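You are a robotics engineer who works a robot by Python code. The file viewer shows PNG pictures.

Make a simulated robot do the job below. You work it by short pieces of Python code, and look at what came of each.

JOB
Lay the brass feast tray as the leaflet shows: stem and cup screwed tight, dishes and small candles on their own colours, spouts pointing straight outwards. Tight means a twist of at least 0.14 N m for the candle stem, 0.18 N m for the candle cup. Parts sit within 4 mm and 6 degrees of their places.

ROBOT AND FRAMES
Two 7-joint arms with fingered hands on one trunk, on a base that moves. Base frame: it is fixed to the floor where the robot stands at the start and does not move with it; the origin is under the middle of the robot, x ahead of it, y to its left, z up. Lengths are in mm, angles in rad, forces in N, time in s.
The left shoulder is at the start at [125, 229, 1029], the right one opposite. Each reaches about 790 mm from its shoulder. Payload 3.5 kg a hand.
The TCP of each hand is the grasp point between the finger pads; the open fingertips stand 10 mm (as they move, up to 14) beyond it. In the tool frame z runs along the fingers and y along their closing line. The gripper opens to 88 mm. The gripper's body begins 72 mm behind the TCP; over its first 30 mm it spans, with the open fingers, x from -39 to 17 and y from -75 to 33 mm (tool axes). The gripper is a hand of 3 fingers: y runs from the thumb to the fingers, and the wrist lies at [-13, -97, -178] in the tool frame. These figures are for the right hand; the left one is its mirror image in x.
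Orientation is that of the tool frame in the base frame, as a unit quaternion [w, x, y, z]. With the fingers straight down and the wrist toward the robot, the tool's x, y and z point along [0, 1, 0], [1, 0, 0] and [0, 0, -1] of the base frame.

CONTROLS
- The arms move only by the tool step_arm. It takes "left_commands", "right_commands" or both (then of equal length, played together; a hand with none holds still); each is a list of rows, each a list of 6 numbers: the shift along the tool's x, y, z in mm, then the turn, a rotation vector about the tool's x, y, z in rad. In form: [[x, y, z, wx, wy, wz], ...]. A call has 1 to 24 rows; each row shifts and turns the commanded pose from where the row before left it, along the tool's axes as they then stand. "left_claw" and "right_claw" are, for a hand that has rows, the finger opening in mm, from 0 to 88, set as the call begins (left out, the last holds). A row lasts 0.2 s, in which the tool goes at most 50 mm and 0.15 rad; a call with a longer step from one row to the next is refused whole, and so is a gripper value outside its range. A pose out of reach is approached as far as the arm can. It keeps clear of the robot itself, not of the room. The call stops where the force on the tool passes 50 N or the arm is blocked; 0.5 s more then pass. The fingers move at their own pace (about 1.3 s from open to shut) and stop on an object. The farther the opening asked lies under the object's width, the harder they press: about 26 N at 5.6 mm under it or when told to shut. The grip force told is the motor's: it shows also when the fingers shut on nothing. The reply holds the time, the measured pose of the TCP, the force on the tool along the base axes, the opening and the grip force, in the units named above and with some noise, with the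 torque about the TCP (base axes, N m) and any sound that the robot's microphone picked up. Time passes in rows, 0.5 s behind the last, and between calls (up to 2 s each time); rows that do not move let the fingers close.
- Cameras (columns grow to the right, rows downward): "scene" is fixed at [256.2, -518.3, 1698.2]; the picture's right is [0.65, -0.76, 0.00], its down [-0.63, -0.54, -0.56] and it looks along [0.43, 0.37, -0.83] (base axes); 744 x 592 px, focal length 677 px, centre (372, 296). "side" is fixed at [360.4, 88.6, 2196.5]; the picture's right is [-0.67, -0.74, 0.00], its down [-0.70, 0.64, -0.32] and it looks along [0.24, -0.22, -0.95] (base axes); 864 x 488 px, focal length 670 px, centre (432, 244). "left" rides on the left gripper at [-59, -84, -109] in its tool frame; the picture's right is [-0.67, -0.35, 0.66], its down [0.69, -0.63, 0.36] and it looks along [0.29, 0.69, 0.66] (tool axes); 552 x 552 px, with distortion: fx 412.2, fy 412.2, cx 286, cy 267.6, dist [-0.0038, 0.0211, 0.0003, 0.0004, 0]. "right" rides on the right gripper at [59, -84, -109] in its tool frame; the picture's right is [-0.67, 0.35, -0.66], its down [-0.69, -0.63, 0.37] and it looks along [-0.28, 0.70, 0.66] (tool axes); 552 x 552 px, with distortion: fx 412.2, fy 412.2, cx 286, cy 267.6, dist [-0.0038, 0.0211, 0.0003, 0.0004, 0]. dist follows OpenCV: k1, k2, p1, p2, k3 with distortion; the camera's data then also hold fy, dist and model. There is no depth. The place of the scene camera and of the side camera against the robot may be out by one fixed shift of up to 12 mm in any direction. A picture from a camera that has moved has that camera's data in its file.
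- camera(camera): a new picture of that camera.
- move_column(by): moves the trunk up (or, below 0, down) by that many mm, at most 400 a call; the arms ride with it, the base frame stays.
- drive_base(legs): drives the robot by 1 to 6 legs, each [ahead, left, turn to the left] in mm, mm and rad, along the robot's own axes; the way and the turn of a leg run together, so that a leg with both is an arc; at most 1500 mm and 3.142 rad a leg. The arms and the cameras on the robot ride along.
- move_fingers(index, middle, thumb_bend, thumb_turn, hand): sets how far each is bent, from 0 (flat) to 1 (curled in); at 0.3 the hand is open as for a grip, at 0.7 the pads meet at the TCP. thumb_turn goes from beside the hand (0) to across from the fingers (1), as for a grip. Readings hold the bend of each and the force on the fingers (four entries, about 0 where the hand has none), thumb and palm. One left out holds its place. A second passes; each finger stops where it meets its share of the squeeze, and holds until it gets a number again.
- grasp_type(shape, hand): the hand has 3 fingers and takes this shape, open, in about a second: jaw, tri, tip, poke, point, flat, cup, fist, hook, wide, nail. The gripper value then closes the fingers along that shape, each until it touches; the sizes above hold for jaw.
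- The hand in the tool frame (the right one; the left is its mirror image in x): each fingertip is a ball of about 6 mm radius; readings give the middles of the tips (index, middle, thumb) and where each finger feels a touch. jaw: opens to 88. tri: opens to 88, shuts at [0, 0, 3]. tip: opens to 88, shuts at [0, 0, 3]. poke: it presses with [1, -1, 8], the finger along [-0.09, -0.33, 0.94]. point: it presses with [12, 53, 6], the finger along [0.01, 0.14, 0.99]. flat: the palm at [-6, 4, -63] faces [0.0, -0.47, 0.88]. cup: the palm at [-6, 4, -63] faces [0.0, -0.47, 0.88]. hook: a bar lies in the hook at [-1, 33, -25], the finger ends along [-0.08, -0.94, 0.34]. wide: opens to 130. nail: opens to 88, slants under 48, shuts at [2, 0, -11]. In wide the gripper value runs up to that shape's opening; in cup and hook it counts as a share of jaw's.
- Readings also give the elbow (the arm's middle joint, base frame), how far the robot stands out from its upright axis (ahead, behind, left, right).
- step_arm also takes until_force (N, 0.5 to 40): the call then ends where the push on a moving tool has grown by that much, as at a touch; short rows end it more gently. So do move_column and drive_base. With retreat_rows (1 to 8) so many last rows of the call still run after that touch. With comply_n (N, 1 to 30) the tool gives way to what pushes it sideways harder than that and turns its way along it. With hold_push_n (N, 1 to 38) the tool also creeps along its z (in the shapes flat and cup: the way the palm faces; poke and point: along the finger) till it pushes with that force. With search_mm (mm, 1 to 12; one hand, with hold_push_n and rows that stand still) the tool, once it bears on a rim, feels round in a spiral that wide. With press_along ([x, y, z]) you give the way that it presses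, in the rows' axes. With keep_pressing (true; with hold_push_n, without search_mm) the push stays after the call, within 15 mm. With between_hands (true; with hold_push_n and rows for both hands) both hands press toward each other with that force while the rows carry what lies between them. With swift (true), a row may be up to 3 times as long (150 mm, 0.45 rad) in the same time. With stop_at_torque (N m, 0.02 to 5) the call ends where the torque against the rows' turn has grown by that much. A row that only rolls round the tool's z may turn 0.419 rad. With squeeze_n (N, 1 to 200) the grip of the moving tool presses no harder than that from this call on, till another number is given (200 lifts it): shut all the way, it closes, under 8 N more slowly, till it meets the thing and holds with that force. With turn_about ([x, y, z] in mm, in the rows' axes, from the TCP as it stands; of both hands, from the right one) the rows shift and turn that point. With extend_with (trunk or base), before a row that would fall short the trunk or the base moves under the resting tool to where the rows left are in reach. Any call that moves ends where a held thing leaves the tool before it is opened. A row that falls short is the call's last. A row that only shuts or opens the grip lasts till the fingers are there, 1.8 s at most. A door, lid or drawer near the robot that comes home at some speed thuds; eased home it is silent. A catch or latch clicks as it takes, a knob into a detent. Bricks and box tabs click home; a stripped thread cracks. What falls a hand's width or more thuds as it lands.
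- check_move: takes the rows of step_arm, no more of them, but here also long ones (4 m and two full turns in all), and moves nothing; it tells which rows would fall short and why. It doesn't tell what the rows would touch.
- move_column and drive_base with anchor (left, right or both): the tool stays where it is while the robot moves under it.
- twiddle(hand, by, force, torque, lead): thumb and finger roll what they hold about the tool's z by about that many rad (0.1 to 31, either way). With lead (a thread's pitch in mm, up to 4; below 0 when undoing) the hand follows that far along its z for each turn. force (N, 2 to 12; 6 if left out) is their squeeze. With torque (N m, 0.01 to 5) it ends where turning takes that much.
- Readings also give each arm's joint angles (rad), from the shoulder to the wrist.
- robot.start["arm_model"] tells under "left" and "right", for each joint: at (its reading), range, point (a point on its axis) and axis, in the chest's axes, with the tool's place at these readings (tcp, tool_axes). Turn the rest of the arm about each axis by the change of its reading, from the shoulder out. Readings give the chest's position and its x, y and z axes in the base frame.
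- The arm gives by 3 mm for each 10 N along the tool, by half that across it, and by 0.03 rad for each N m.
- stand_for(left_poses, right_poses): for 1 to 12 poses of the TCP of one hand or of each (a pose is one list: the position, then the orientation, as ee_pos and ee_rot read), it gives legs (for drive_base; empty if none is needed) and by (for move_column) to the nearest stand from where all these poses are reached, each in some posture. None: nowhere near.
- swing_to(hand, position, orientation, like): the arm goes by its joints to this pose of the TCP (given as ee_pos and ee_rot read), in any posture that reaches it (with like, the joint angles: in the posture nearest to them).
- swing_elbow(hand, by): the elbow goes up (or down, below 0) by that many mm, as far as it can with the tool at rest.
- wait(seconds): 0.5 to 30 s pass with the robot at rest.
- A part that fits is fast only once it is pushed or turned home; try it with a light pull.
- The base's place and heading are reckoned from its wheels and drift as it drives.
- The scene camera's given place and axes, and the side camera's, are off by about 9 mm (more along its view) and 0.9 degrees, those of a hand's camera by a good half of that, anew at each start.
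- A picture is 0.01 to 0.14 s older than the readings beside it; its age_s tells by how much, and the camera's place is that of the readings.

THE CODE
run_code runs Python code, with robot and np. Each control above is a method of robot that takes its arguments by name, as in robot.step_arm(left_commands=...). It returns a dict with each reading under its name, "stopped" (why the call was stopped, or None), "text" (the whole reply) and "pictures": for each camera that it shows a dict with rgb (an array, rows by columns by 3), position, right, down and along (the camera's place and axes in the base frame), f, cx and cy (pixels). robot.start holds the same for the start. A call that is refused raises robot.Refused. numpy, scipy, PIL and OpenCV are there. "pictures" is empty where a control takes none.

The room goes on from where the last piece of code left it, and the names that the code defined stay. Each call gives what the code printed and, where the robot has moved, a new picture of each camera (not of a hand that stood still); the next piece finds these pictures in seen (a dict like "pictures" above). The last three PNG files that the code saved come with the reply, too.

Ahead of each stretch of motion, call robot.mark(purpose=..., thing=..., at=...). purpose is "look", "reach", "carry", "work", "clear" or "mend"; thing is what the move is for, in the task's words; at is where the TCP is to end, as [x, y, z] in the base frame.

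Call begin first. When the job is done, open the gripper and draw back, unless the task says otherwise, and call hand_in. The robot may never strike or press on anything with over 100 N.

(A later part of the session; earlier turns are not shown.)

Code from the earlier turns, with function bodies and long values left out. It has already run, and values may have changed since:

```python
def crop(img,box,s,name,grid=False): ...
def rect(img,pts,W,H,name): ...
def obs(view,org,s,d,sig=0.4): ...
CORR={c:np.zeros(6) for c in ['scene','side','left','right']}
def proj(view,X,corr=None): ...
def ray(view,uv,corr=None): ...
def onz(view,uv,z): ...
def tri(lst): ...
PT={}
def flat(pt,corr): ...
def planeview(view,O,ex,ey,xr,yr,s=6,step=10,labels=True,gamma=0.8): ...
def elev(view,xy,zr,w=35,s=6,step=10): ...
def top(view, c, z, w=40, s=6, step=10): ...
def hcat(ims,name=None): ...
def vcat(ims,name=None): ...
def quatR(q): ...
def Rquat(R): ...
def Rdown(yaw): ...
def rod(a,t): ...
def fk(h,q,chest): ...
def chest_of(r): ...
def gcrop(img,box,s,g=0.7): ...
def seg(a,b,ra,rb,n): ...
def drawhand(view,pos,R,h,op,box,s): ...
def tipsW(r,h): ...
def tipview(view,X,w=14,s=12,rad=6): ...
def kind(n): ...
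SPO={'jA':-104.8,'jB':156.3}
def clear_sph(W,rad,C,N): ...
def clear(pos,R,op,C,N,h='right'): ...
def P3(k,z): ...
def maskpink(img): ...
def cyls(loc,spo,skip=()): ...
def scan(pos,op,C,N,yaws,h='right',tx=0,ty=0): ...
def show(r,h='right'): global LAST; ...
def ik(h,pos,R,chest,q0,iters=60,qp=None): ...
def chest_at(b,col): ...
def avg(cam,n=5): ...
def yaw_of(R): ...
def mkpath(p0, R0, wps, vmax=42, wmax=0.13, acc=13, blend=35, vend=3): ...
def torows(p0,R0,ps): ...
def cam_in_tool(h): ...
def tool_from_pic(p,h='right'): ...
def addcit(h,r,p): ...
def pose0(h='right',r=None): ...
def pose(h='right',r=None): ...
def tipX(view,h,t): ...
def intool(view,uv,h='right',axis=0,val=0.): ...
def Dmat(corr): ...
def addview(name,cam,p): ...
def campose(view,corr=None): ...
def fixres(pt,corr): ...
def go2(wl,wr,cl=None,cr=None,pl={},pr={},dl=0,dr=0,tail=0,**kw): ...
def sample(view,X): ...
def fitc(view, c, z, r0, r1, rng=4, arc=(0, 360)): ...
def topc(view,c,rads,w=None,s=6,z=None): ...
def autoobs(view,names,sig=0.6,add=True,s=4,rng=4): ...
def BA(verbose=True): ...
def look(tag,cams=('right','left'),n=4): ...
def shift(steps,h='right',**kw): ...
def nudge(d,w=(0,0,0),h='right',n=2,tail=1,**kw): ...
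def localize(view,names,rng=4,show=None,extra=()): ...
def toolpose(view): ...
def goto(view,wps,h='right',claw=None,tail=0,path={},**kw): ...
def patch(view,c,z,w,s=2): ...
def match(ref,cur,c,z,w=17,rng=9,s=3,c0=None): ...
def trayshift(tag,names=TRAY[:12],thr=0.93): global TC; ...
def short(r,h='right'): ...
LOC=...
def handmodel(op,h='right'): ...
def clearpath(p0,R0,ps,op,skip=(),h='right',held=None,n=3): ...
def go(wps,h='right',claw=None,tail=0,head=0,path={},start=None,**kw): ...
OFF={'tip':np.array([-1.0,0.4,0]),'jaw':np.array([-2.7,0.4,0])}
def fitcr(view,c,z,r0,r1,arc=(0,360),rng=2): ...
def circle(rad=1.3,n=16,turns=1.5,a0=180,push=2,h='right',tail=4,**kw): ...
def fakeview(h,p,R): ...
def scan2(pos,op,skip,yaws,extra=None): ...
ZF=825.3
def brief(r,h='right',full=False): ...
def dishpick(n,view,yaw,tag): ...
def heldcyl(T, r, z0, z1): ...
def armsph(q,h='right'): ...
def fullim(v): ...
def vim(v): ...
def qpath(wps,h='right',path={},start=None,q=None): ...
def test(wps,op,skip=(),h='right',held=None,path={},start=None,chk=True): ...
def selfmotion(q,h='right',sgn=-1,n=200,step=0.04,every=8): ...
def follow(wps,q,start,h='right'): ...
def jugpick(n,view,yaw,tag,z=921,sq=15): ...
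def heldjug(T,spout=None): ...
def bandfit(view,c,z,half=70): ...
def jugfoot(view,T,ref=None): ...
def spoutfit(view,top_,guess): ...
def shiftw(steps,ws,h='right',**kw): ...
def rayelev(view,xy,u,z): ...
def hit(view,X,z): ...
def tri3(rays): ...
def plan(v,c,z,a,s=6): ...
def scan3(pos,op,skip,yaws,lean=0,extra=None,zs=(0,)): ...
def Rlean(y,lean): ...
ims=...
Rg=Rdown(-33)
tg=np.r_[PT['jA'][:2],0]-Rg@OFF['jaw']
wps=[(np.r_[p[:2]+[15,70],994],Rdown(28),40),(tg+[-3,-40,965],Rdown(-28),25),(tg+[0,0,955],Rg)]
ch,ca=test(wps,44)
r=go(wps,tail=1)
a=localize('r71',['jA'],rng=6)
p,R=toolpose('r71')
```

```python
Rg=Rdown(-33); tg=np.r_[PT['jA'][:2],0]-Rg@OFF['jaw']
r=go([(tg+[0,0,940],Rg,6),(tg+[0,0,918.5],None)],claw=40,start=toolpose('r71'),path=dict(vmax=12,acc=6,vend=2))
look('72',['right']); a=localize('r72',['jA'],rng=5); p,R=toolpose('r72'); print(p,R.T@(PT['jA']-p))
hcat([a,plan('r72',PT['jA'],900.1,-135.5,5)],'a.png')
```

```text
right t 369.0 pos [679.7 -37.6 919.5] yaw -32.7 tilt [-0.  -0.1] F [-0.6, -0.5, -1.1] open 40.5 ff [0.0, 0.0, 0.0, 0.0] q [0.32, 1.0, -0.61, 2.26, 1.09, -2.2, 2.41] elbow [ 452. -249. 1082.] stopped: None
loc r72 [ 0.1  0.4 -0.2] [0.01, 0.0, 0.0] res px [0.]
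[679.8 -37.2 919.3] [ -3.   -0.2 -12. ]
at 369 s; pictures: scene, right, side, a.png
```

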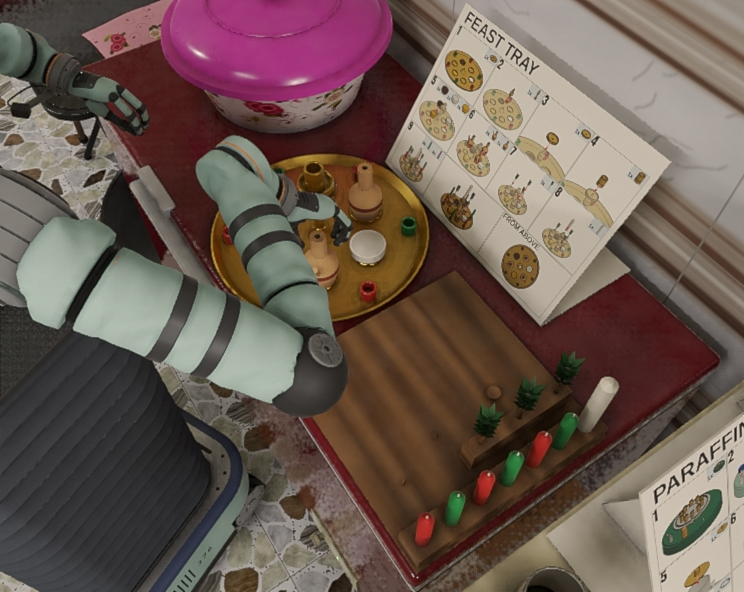

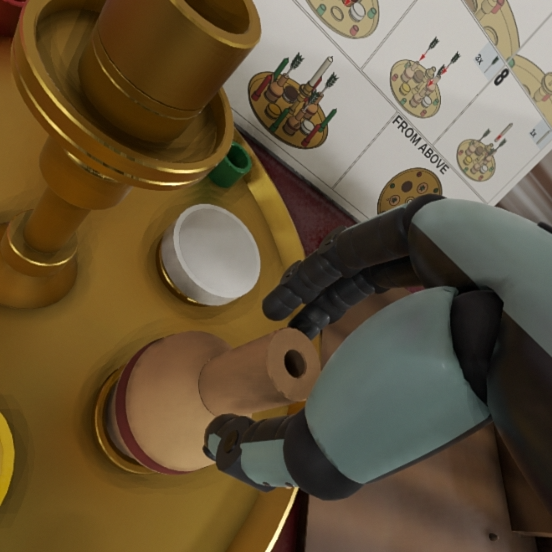

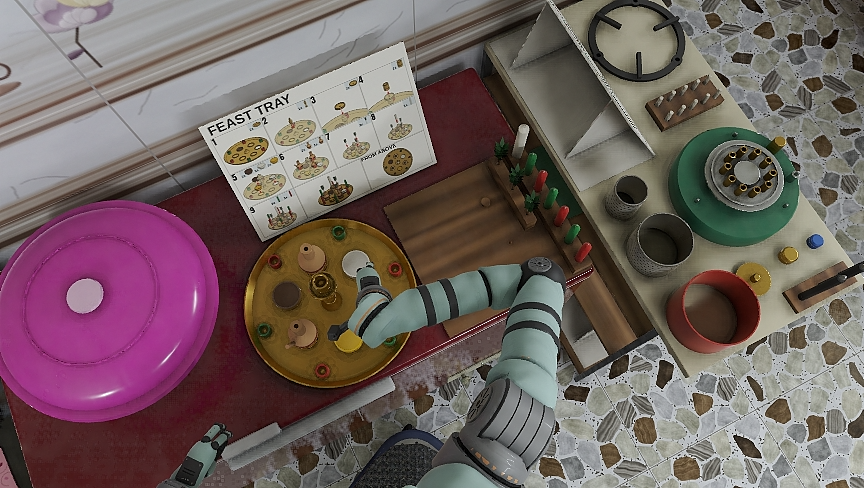

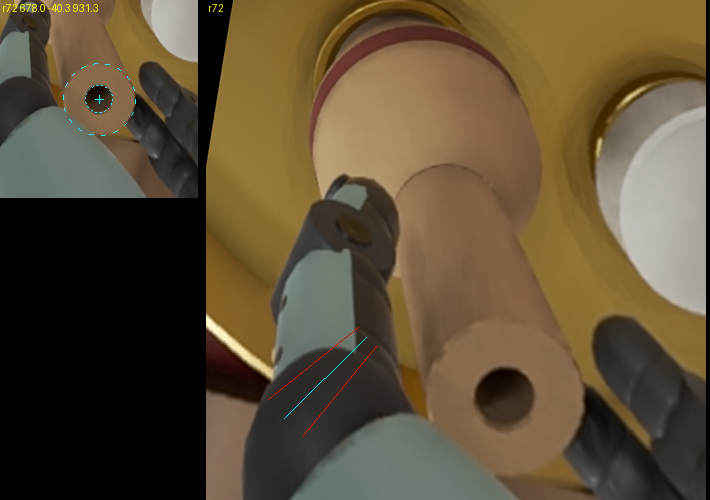

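```python
r=robot.step_arm(right_commands=[[0]*6],right_claw=0,squeeze_n=6); brief(r)
look('73',['right','scene']); a=localize('r73',['jA'],rng=5); p,R=toolpose('r73'); print(p,R.T@(PT['jA']-p))
hcat([a,plan('r73',PT['jA'],900.1,-135.5,5),plan('sc73',PT['jA'],900.1,-135.5,5)],'a.png')
```

```text
right t 370.5 pos [679.8 -37.7 919.7] yaw -32.7 tilt [-0.  -0.1] F [0.13, 0.06, 0.14] open 18.7 ff [0.8, 1.9, 2.7, 0.0] q [0.32, 1.01, -0.61, 2.26, 1.09, -2.2, 2.41] elbow [ 452. -249. 1082.] stopped: None
   > right_touch: [[2.1, 10.1, 2.7], [-8.0, 8.8, 3.0], [-0.5, -12.6, 2.4]]
loc r73 [ 1.   0.4 -0.1] [0.01, -0.01, 0.01] res px [0.1]
[680.8 -37.3 919.6] [ -3.5  -1.1 -11.7]
at 371 s; pictures: scene, right, side, a.png
```

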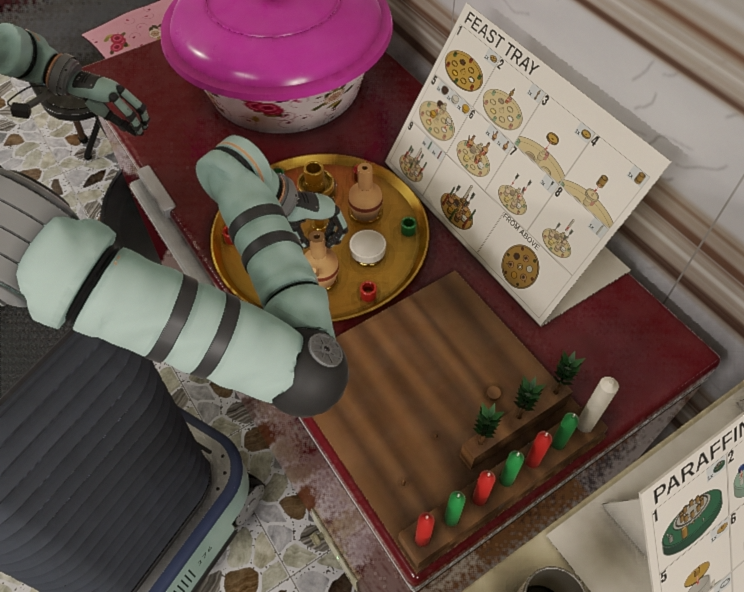

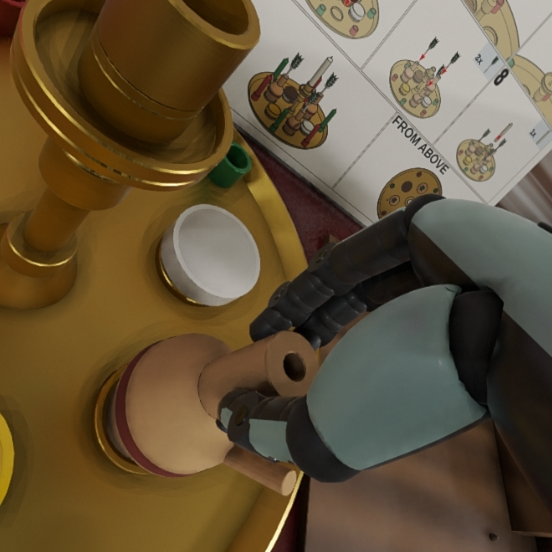

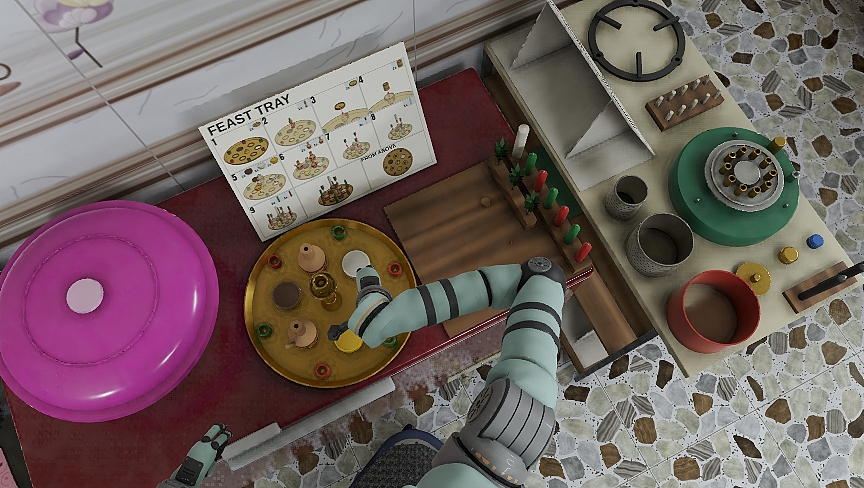

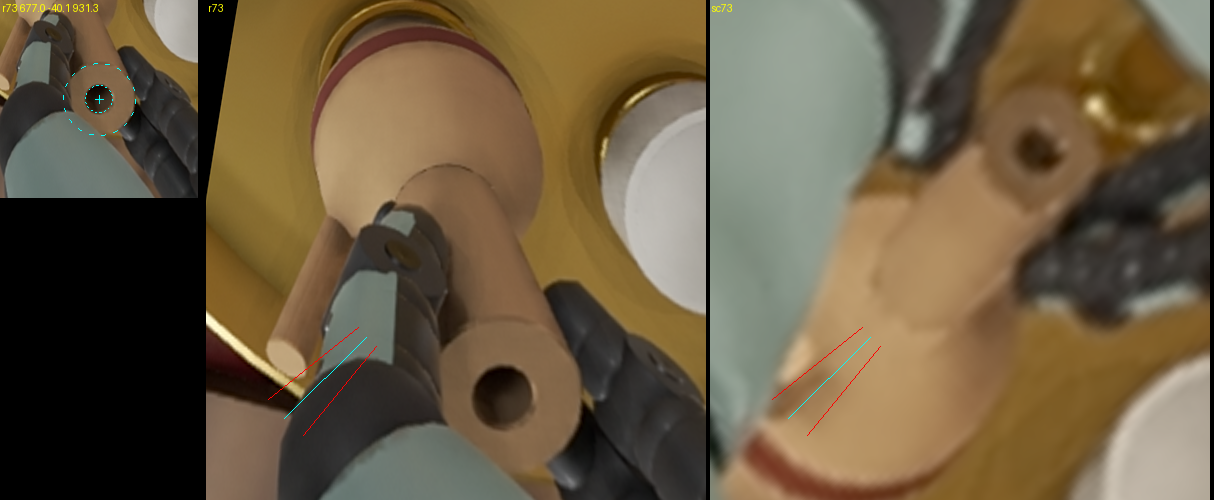

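```python
robot.mark(purpose='mend',thing='second spouted jug',at=[680.,-38.,919.])
r=robot.step_arm(right_commands=[[0,0,0,0,0,-float(np.radians(a_))] for a_ in(2.5,4,4,3)]+[[0]*6],turn_about=[-3.3,-0.8,0]); brief(r)
def spoutcheck(tag,cams=('right','scene','side')):
    look(tag,cams); v='r'+tag; CORR['v_'+v]=np.zeros(6); t=fitcr(v,PT['jA'],931.3,3,14,rng=4)[0]; ims=[plan(v,t,900.1,-135.5,5)]; print(t)
    for v in('sc'+tag,'sd'+tag):
        t=fitcr(v,PT['jA'],931.3,3,14,rng=3)[0] if v[1]=='c' else PT['jA']; print(t); ims.append(plan(v,t,900.1,-135.5,5))
    hcat(ims,'a.png')
spoutcheck('74')
```

```text
right t 371.7 pos [678.  -37.6 919.6] yaw -19.1 tilt [-0.  -0.1] F [-0.9, 0.6, 1.6] open 17.7 ff [0.8, 2.5, 3.7, 0.0] q [0.28, 1.12, -0.62, 2.29, 0.96, -1.88, 2.09] elbow [ 444. -272. 1106.] stopped: None
   > right_touch: [[1.2, 9.6, 3.5], [-9.4, 9.0, 4.6], [-0.5, -11.9, 1.9]]
[676.3 -40.9 931.3]
[676.  -39.8 931.3]
[678.  -39.6 931.3]
at 372 s; pictures: scene, right, side, a.png
```

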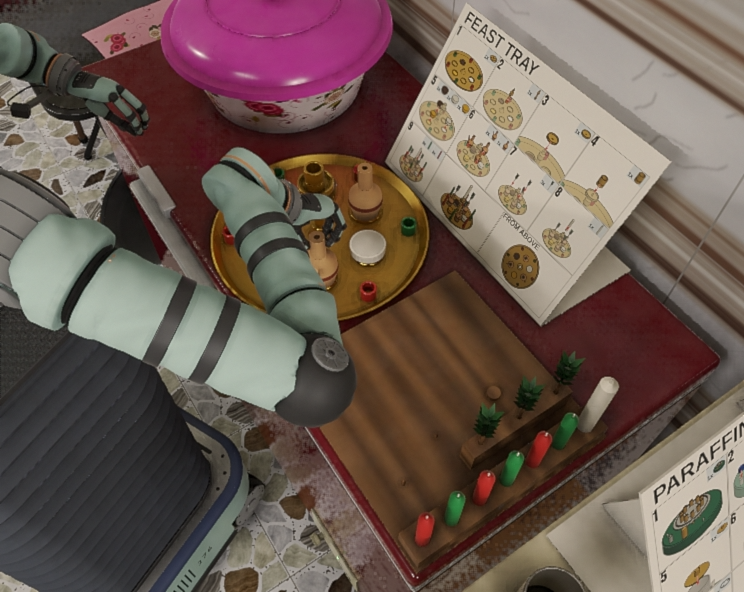

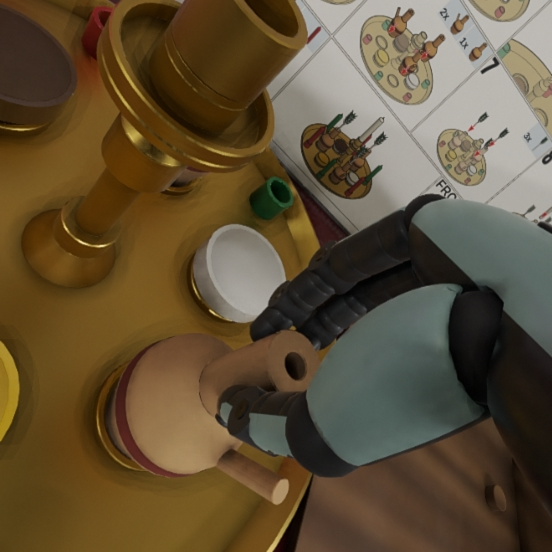

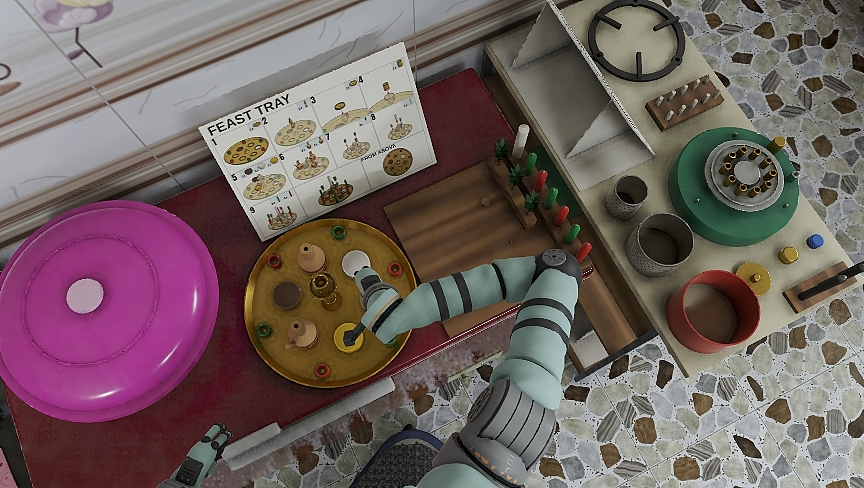

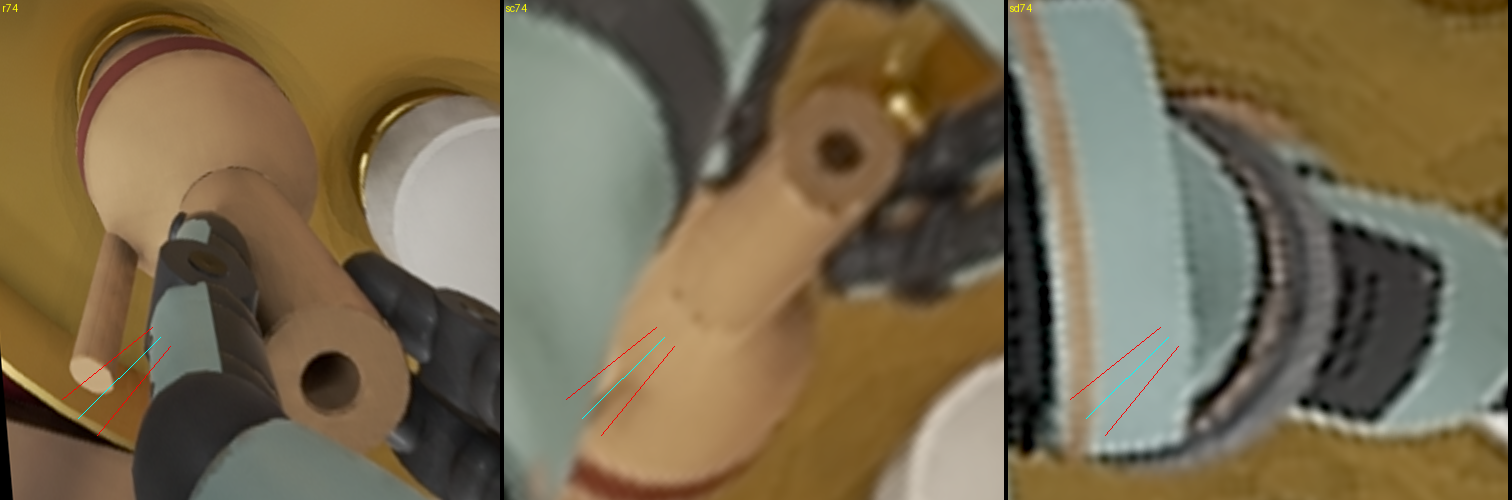

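```python
r=robot.step_arm(right_commands=[[0,0,-0.25,0,0,-float(np.radians(a_))] for a_ in(3,3,3)]+[[0]*6],turn_about=[-3.3,-0.8,0]); brief(r)
spoutcheck('75')
```

```text
right t 372.8 pos [677.3 -37.9 918.9] yaw -10.4 tilt [0.  0.1] F [-0.1, 0.8, 0.0] open 17.1 ff [0.9, 3.2, 3.8, 0.0] q [0.26, 1.19, -0.62, 2.3, 0.9, -1.67, 1.91] elbow [ 440. -282. 1124.] stopped: None
   > right_touch: [[2.4, 9.3, 3.4], [-8.6, 8.7, 2.3], [-0.7, -12.6, 3.1]]
[675.4 -40.9 931.3]
[675.6 -39.9 931.3]
[678.  -39.6 931.3]
at 373 s; pictures: scene, right, side, a.png
```

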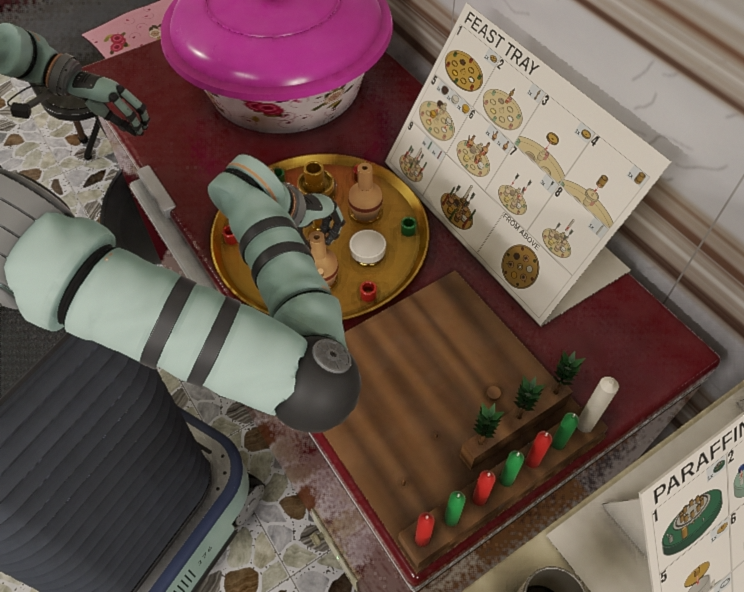

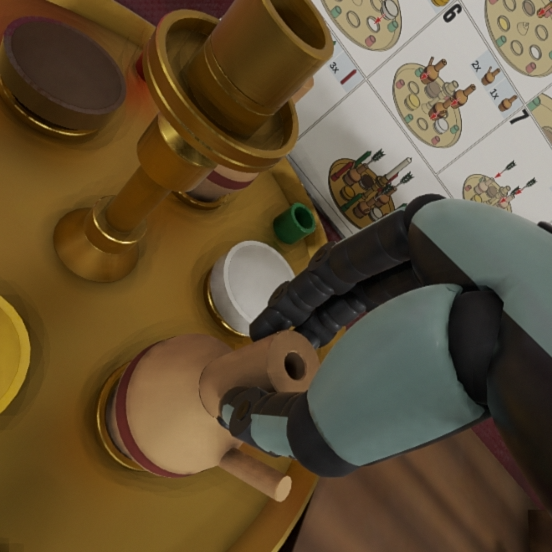

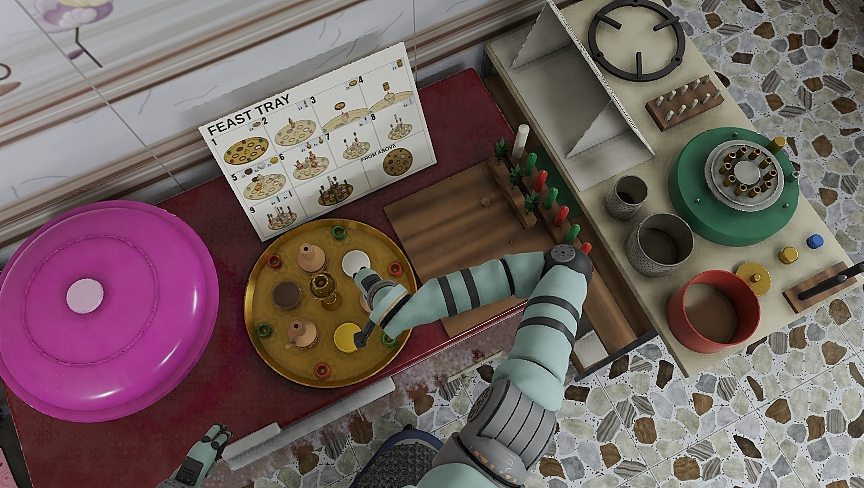

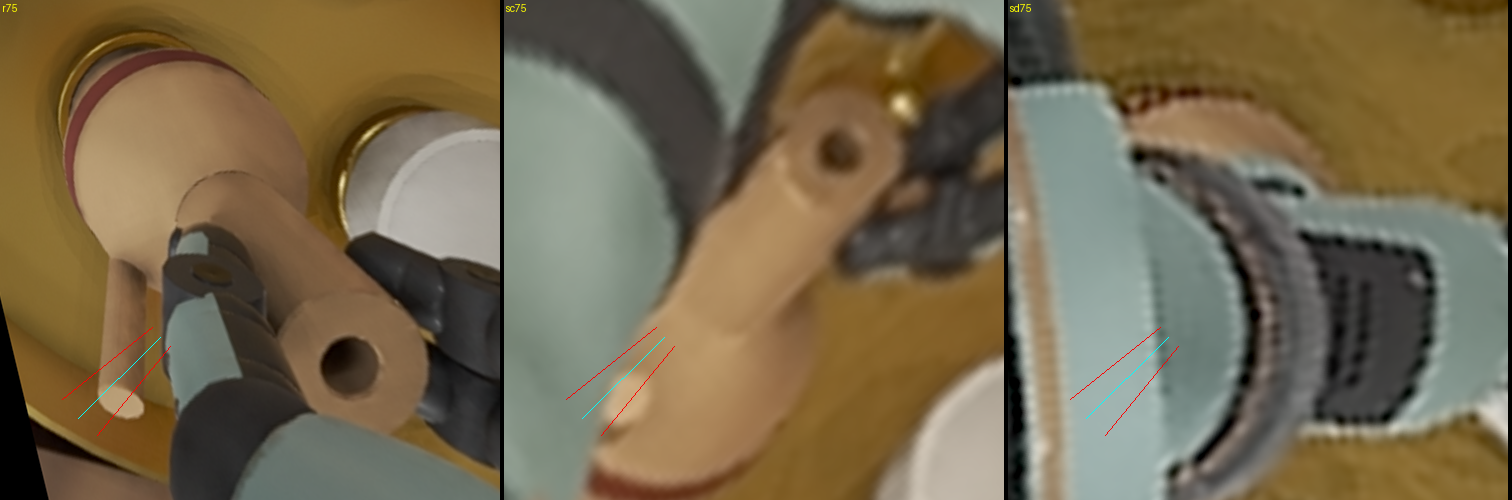

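```python
robot.mark(purpose='clear',thing='second spouted jug',at=[677.,-38.,960.])
r=robot.step_arm(right_commands=[[0]*6],right_claw=33); brief(r)
spoutcheck('76')
```

```text
right t 374.1 pos [677.3 -37.9 919. ] yaw -10.4 tilt [0.  0.2] F [-0.22, 0.0, 0.22] open 31.2 ff [0.0, 0.0, 0.0, 0.0] q [0.26, 1.19, -0.62, 2.3, 0.9, -1.68, 1.91] elbow [ 440. -282. 1124.] stopped: None
[675.2 -40.8 931.3]
[675.6 -39.9 931.3]
[678.  -39.6 931.3]
at 374 s; pictures: scene, right, side, a.png
```

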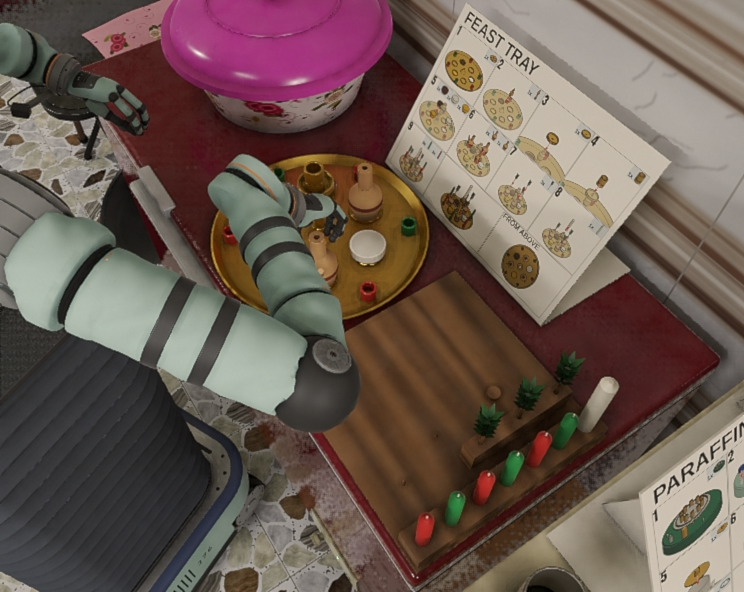

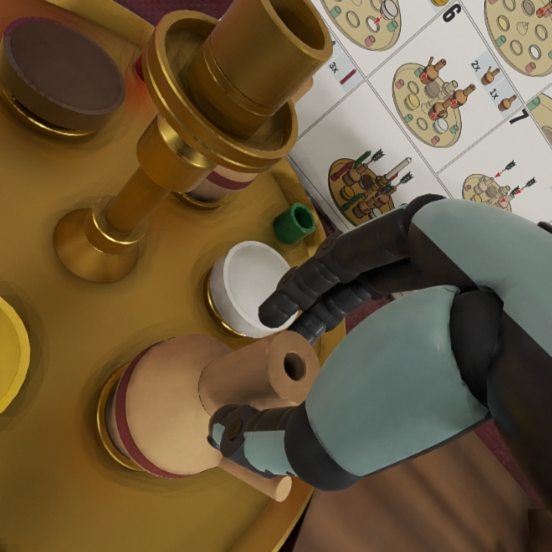

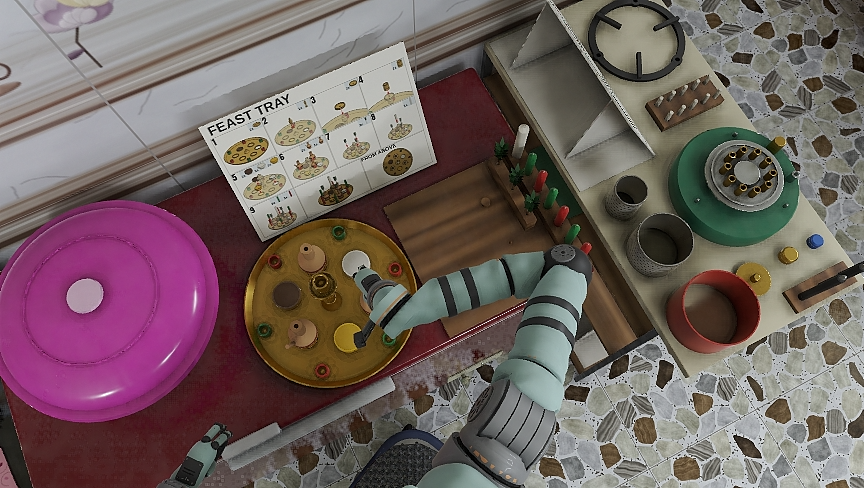

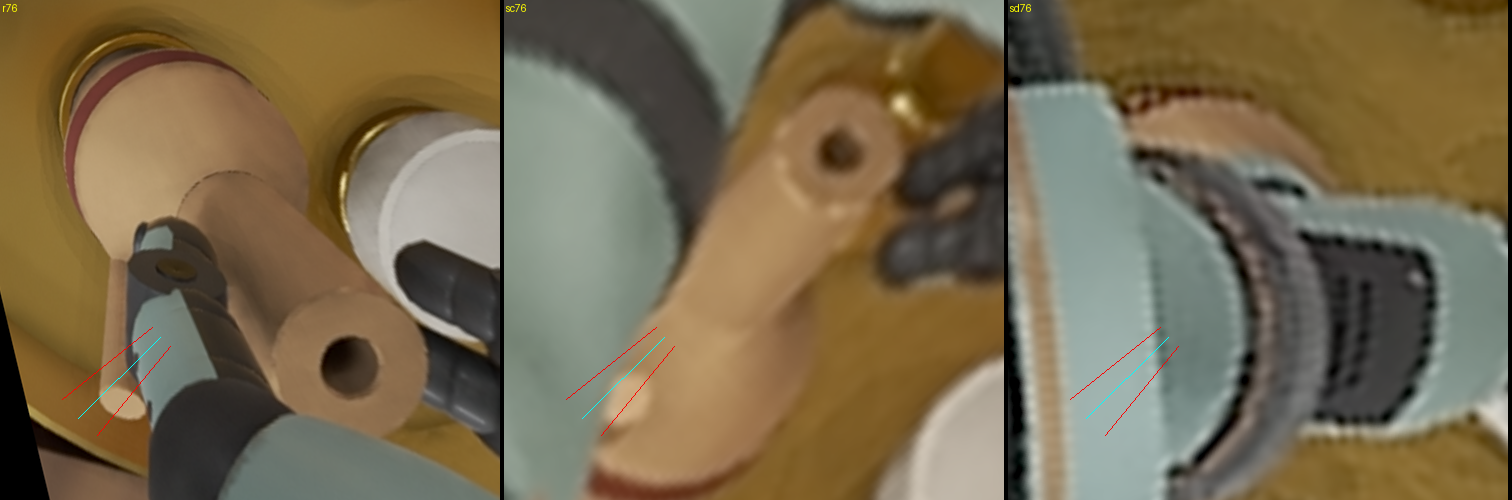

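```python
robot.mark(purpose='mend',thing='second spouted jug',at=[677.,-38.,919.])
r=robot.step_arm(right_commands=[[0]*6],right_claw=0,squeeze_n=6); brief(r)
r=robot.step_arm(right_commands=[[0,0,-0.1,0,0,float(np.radians(a_))] for a_ in(2,2)]+[[0]*6],turn_about=[-3.0,-1.0,0]); brief(r)
spoutcheck('77')
```

```text
right t 375.2 pos [677.6 -37.8 919.2] yaw -10.4 tilt [0.  0.2] F [0.04, 0.14, 0.2] open 13.8 ff [1.3, 0.3, 1.3, 0.0] q [0.26, 1.19, -0.62, 2.3, 0.9, -1.68, 1.91] elbow [ 440. -282. 1124.] stopped: None
   > right_touch: [[2.2, 7.3, 4.0], -, [-0.9, -13.3, 3.1]]
right t 376.3 pos [678.2 -37.3 919.6] yaw -14.2 tilt [0.  0.1] F [0.3, 0.3, -1.1] open 13.9 ff [2.2, 3.3, 5.4, 0.0] q [0.27, 1.16, -0.62, 2.3, 0.92, -1.76, 1.98] elbow [ 441. -274. 1114.] stopped: None
   > right_touch: [[3.3, 8.1, 2.8], [-8.8, 8.7, 4.0], [0.0, -11.6, 3.6]]
[676.  -41.  931.3]
[676.  -40.  931.3]
[678.  -39.6 931.3]
at 376 s; pictures: scene, right, side, a.png
```

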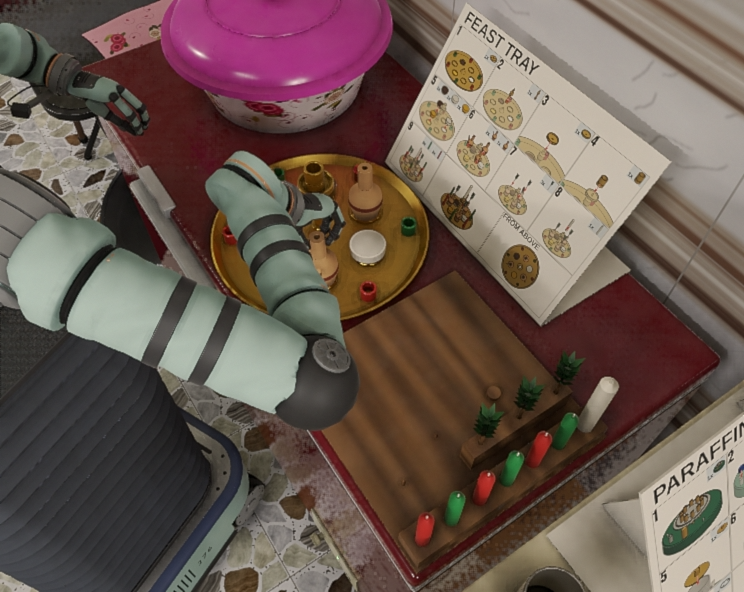

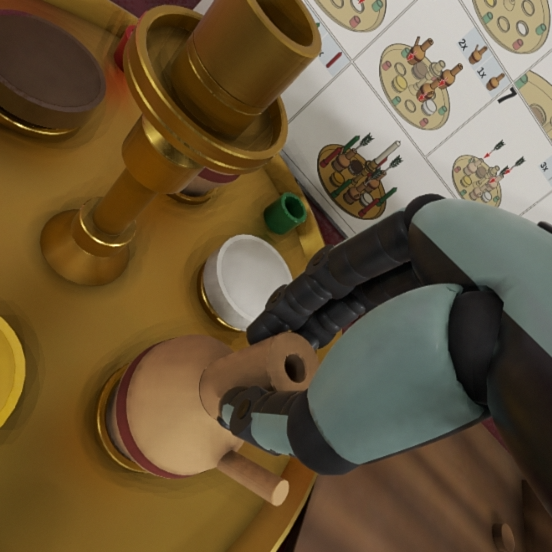

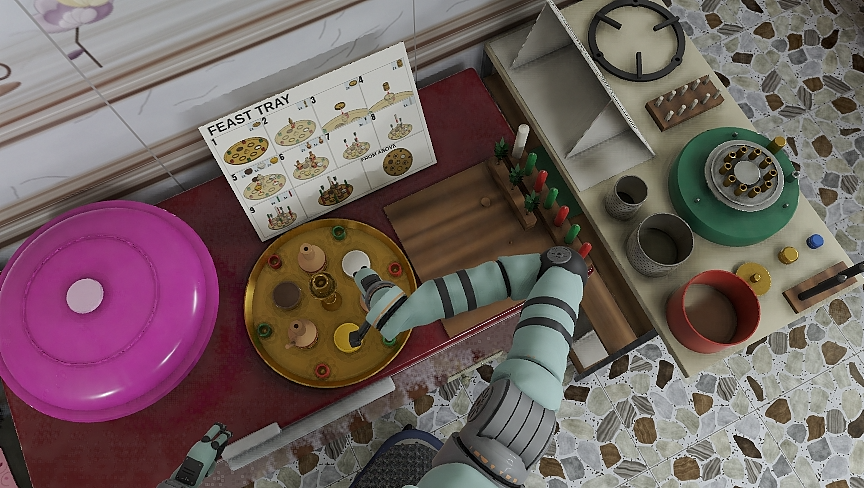

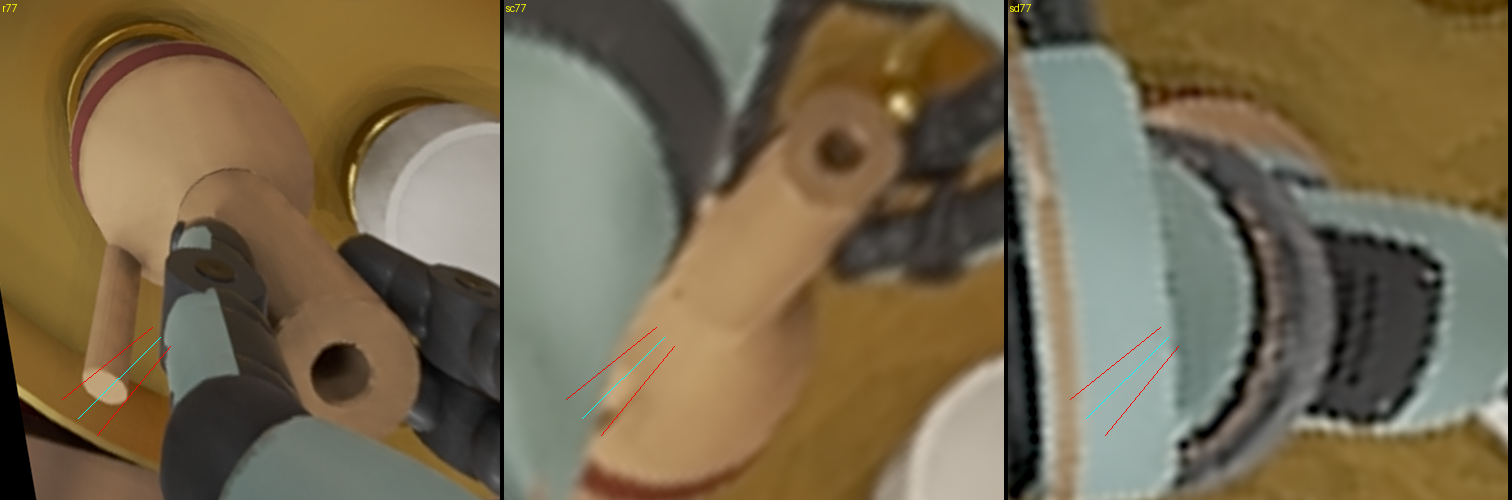

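```python
robot.mark(purpose='clear',thing='second spouted jug',at=[677.,-38.,960.])
r=robot.step_arm(right_commands=[[0]*6],right_claw=36); brief(r)
spoutcheck('78')
```

```text
right t 377.8 pos [678.3 -37.3 920. ] yaw -14.1 tilt [0.  0.1] F [0.1, 0.09, -0.71] open 35.4 ff [0.0, 0.1, 0.0, 0.1] q [0.27, 1.16, -0.62, 2.3, 0.92, -1.76, 1.98] elbow [ 441. -274. 1114.] stopped: None
[676.  -40.7 931.3]
[676.2 -39.6 931.3]
[678.  -39.6 931.3]
at 378 s; pictures: scene, right, side, a.png
```

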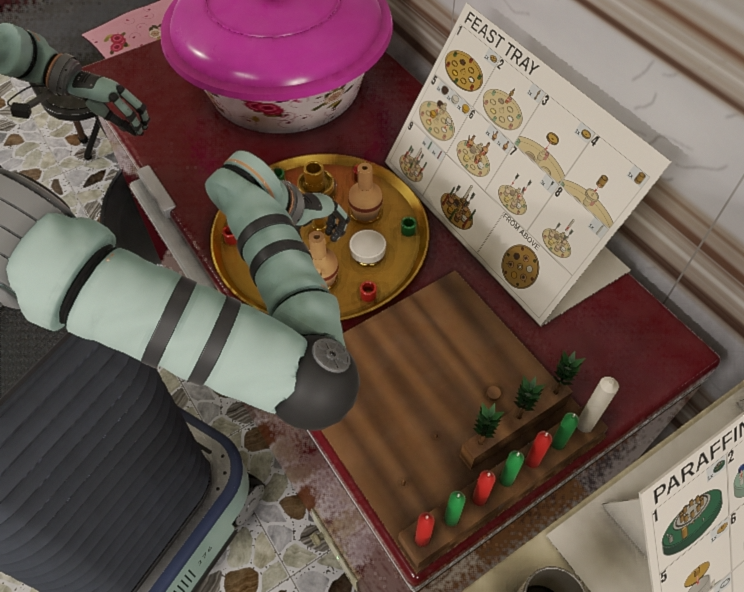

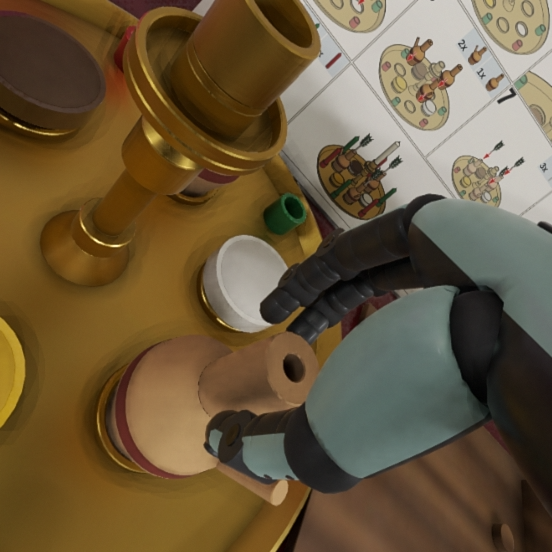

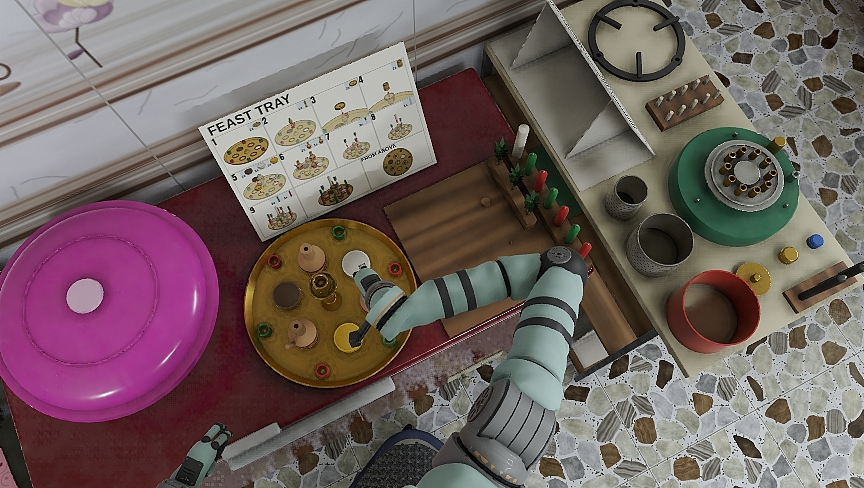

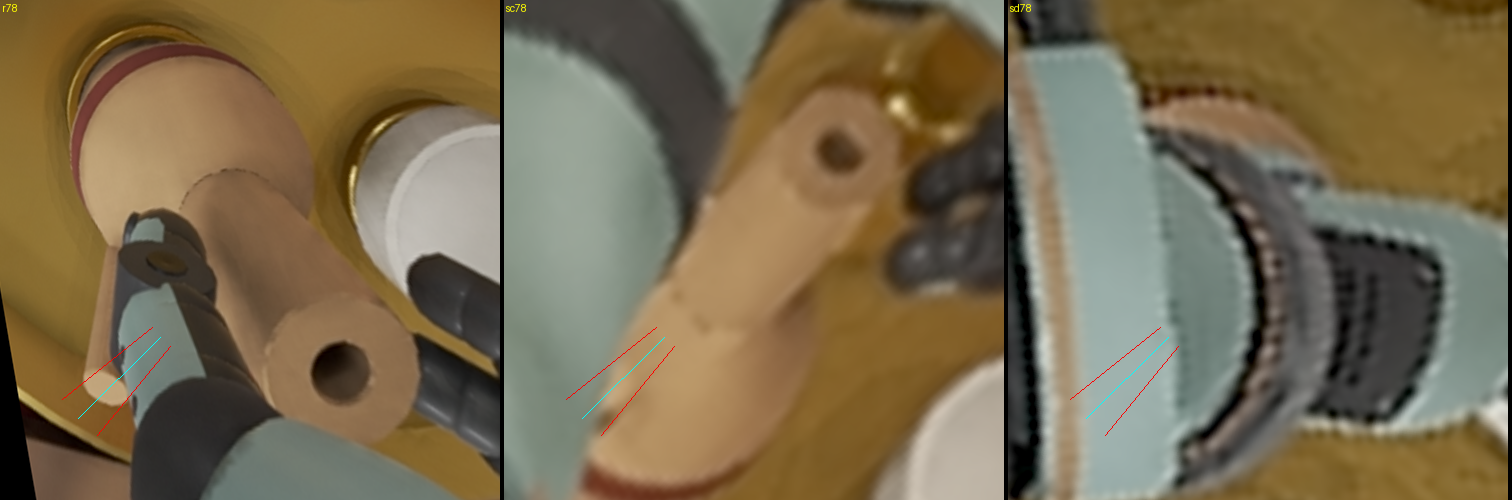

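```python
PT['jA']=np.array([676.3,-39.8,931.3]); SPO['jA']=-136; LOC['jA']=P3('jA',ZF)
p,R=pose(); Rg=Rdown(36); tg=np.r_[PT['s1'][:2],0]-Rg@OFF['jaw']
wps=[(p+[0,0,48],R,14),(np.r_[p[:2]+[-3,-45],975],R,25),(np.r_[tg[:2]+[15,70],998],Rdown(30),40),(tg+[0,0,990],Rg)]
ch,ca=test(wps,38,skip=('jA',),path=dict(acc=10)); assert ch>10 and ca>15
robot.mark(purpose='reach',thing='first sprig',at=[float(tg[0]),float(tg[1]),897.])
r=go(wps,tail=1,claw=39,path=dict(acc=10))
look('79',['right','left','scene','side']); localize('l79',['G1','R3'],rng=6)
ims=[]
for v in('sc79','sd79'):
    t=fitcr(v,P3('rWY',931.3),931.3,3,14,rng=3)[0]; print(t); ims+=[plan(v,t,900.1,-135.5,4)]
hcat(ims+[top('r79',PT['s1'],872,20,12,5),top('r70',PT['s1'],872,20,12,5)],'a.png')
```

```text
15 rows; hand 15.9 ('s1', 'sph21', 'row', 14) | arm (132.9, 'cup', 0) True q [-0.76, 1.37, 0.56, 1.32, 2.55, -1.28, -0.9] elbow [ 283. -331. 1227.]
every row is in reach
right t 381.9 pos [ 598.5 -399.5  990.6] yaw 35.9 tilt [0.1 0.1] F [0.5, -0.2, -0.2] open 37.7 ff [0.0, 0.0, 0.0, 0.0] q [0.9, 2.05, -1.87, 1.4, -0.15, 1.0, 0.96] elbow [ 363. -312. 1349.] stopped: None
loc l79 [ 1.5 -0.1 -2. ] [0.08, 0.02, 0.02] res px [0.9 0.9]
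[676.1 -39.4 931.3]
[676.3 -39.7 931.3]
at 382 s; pictures: scene, right, side, a.png
```

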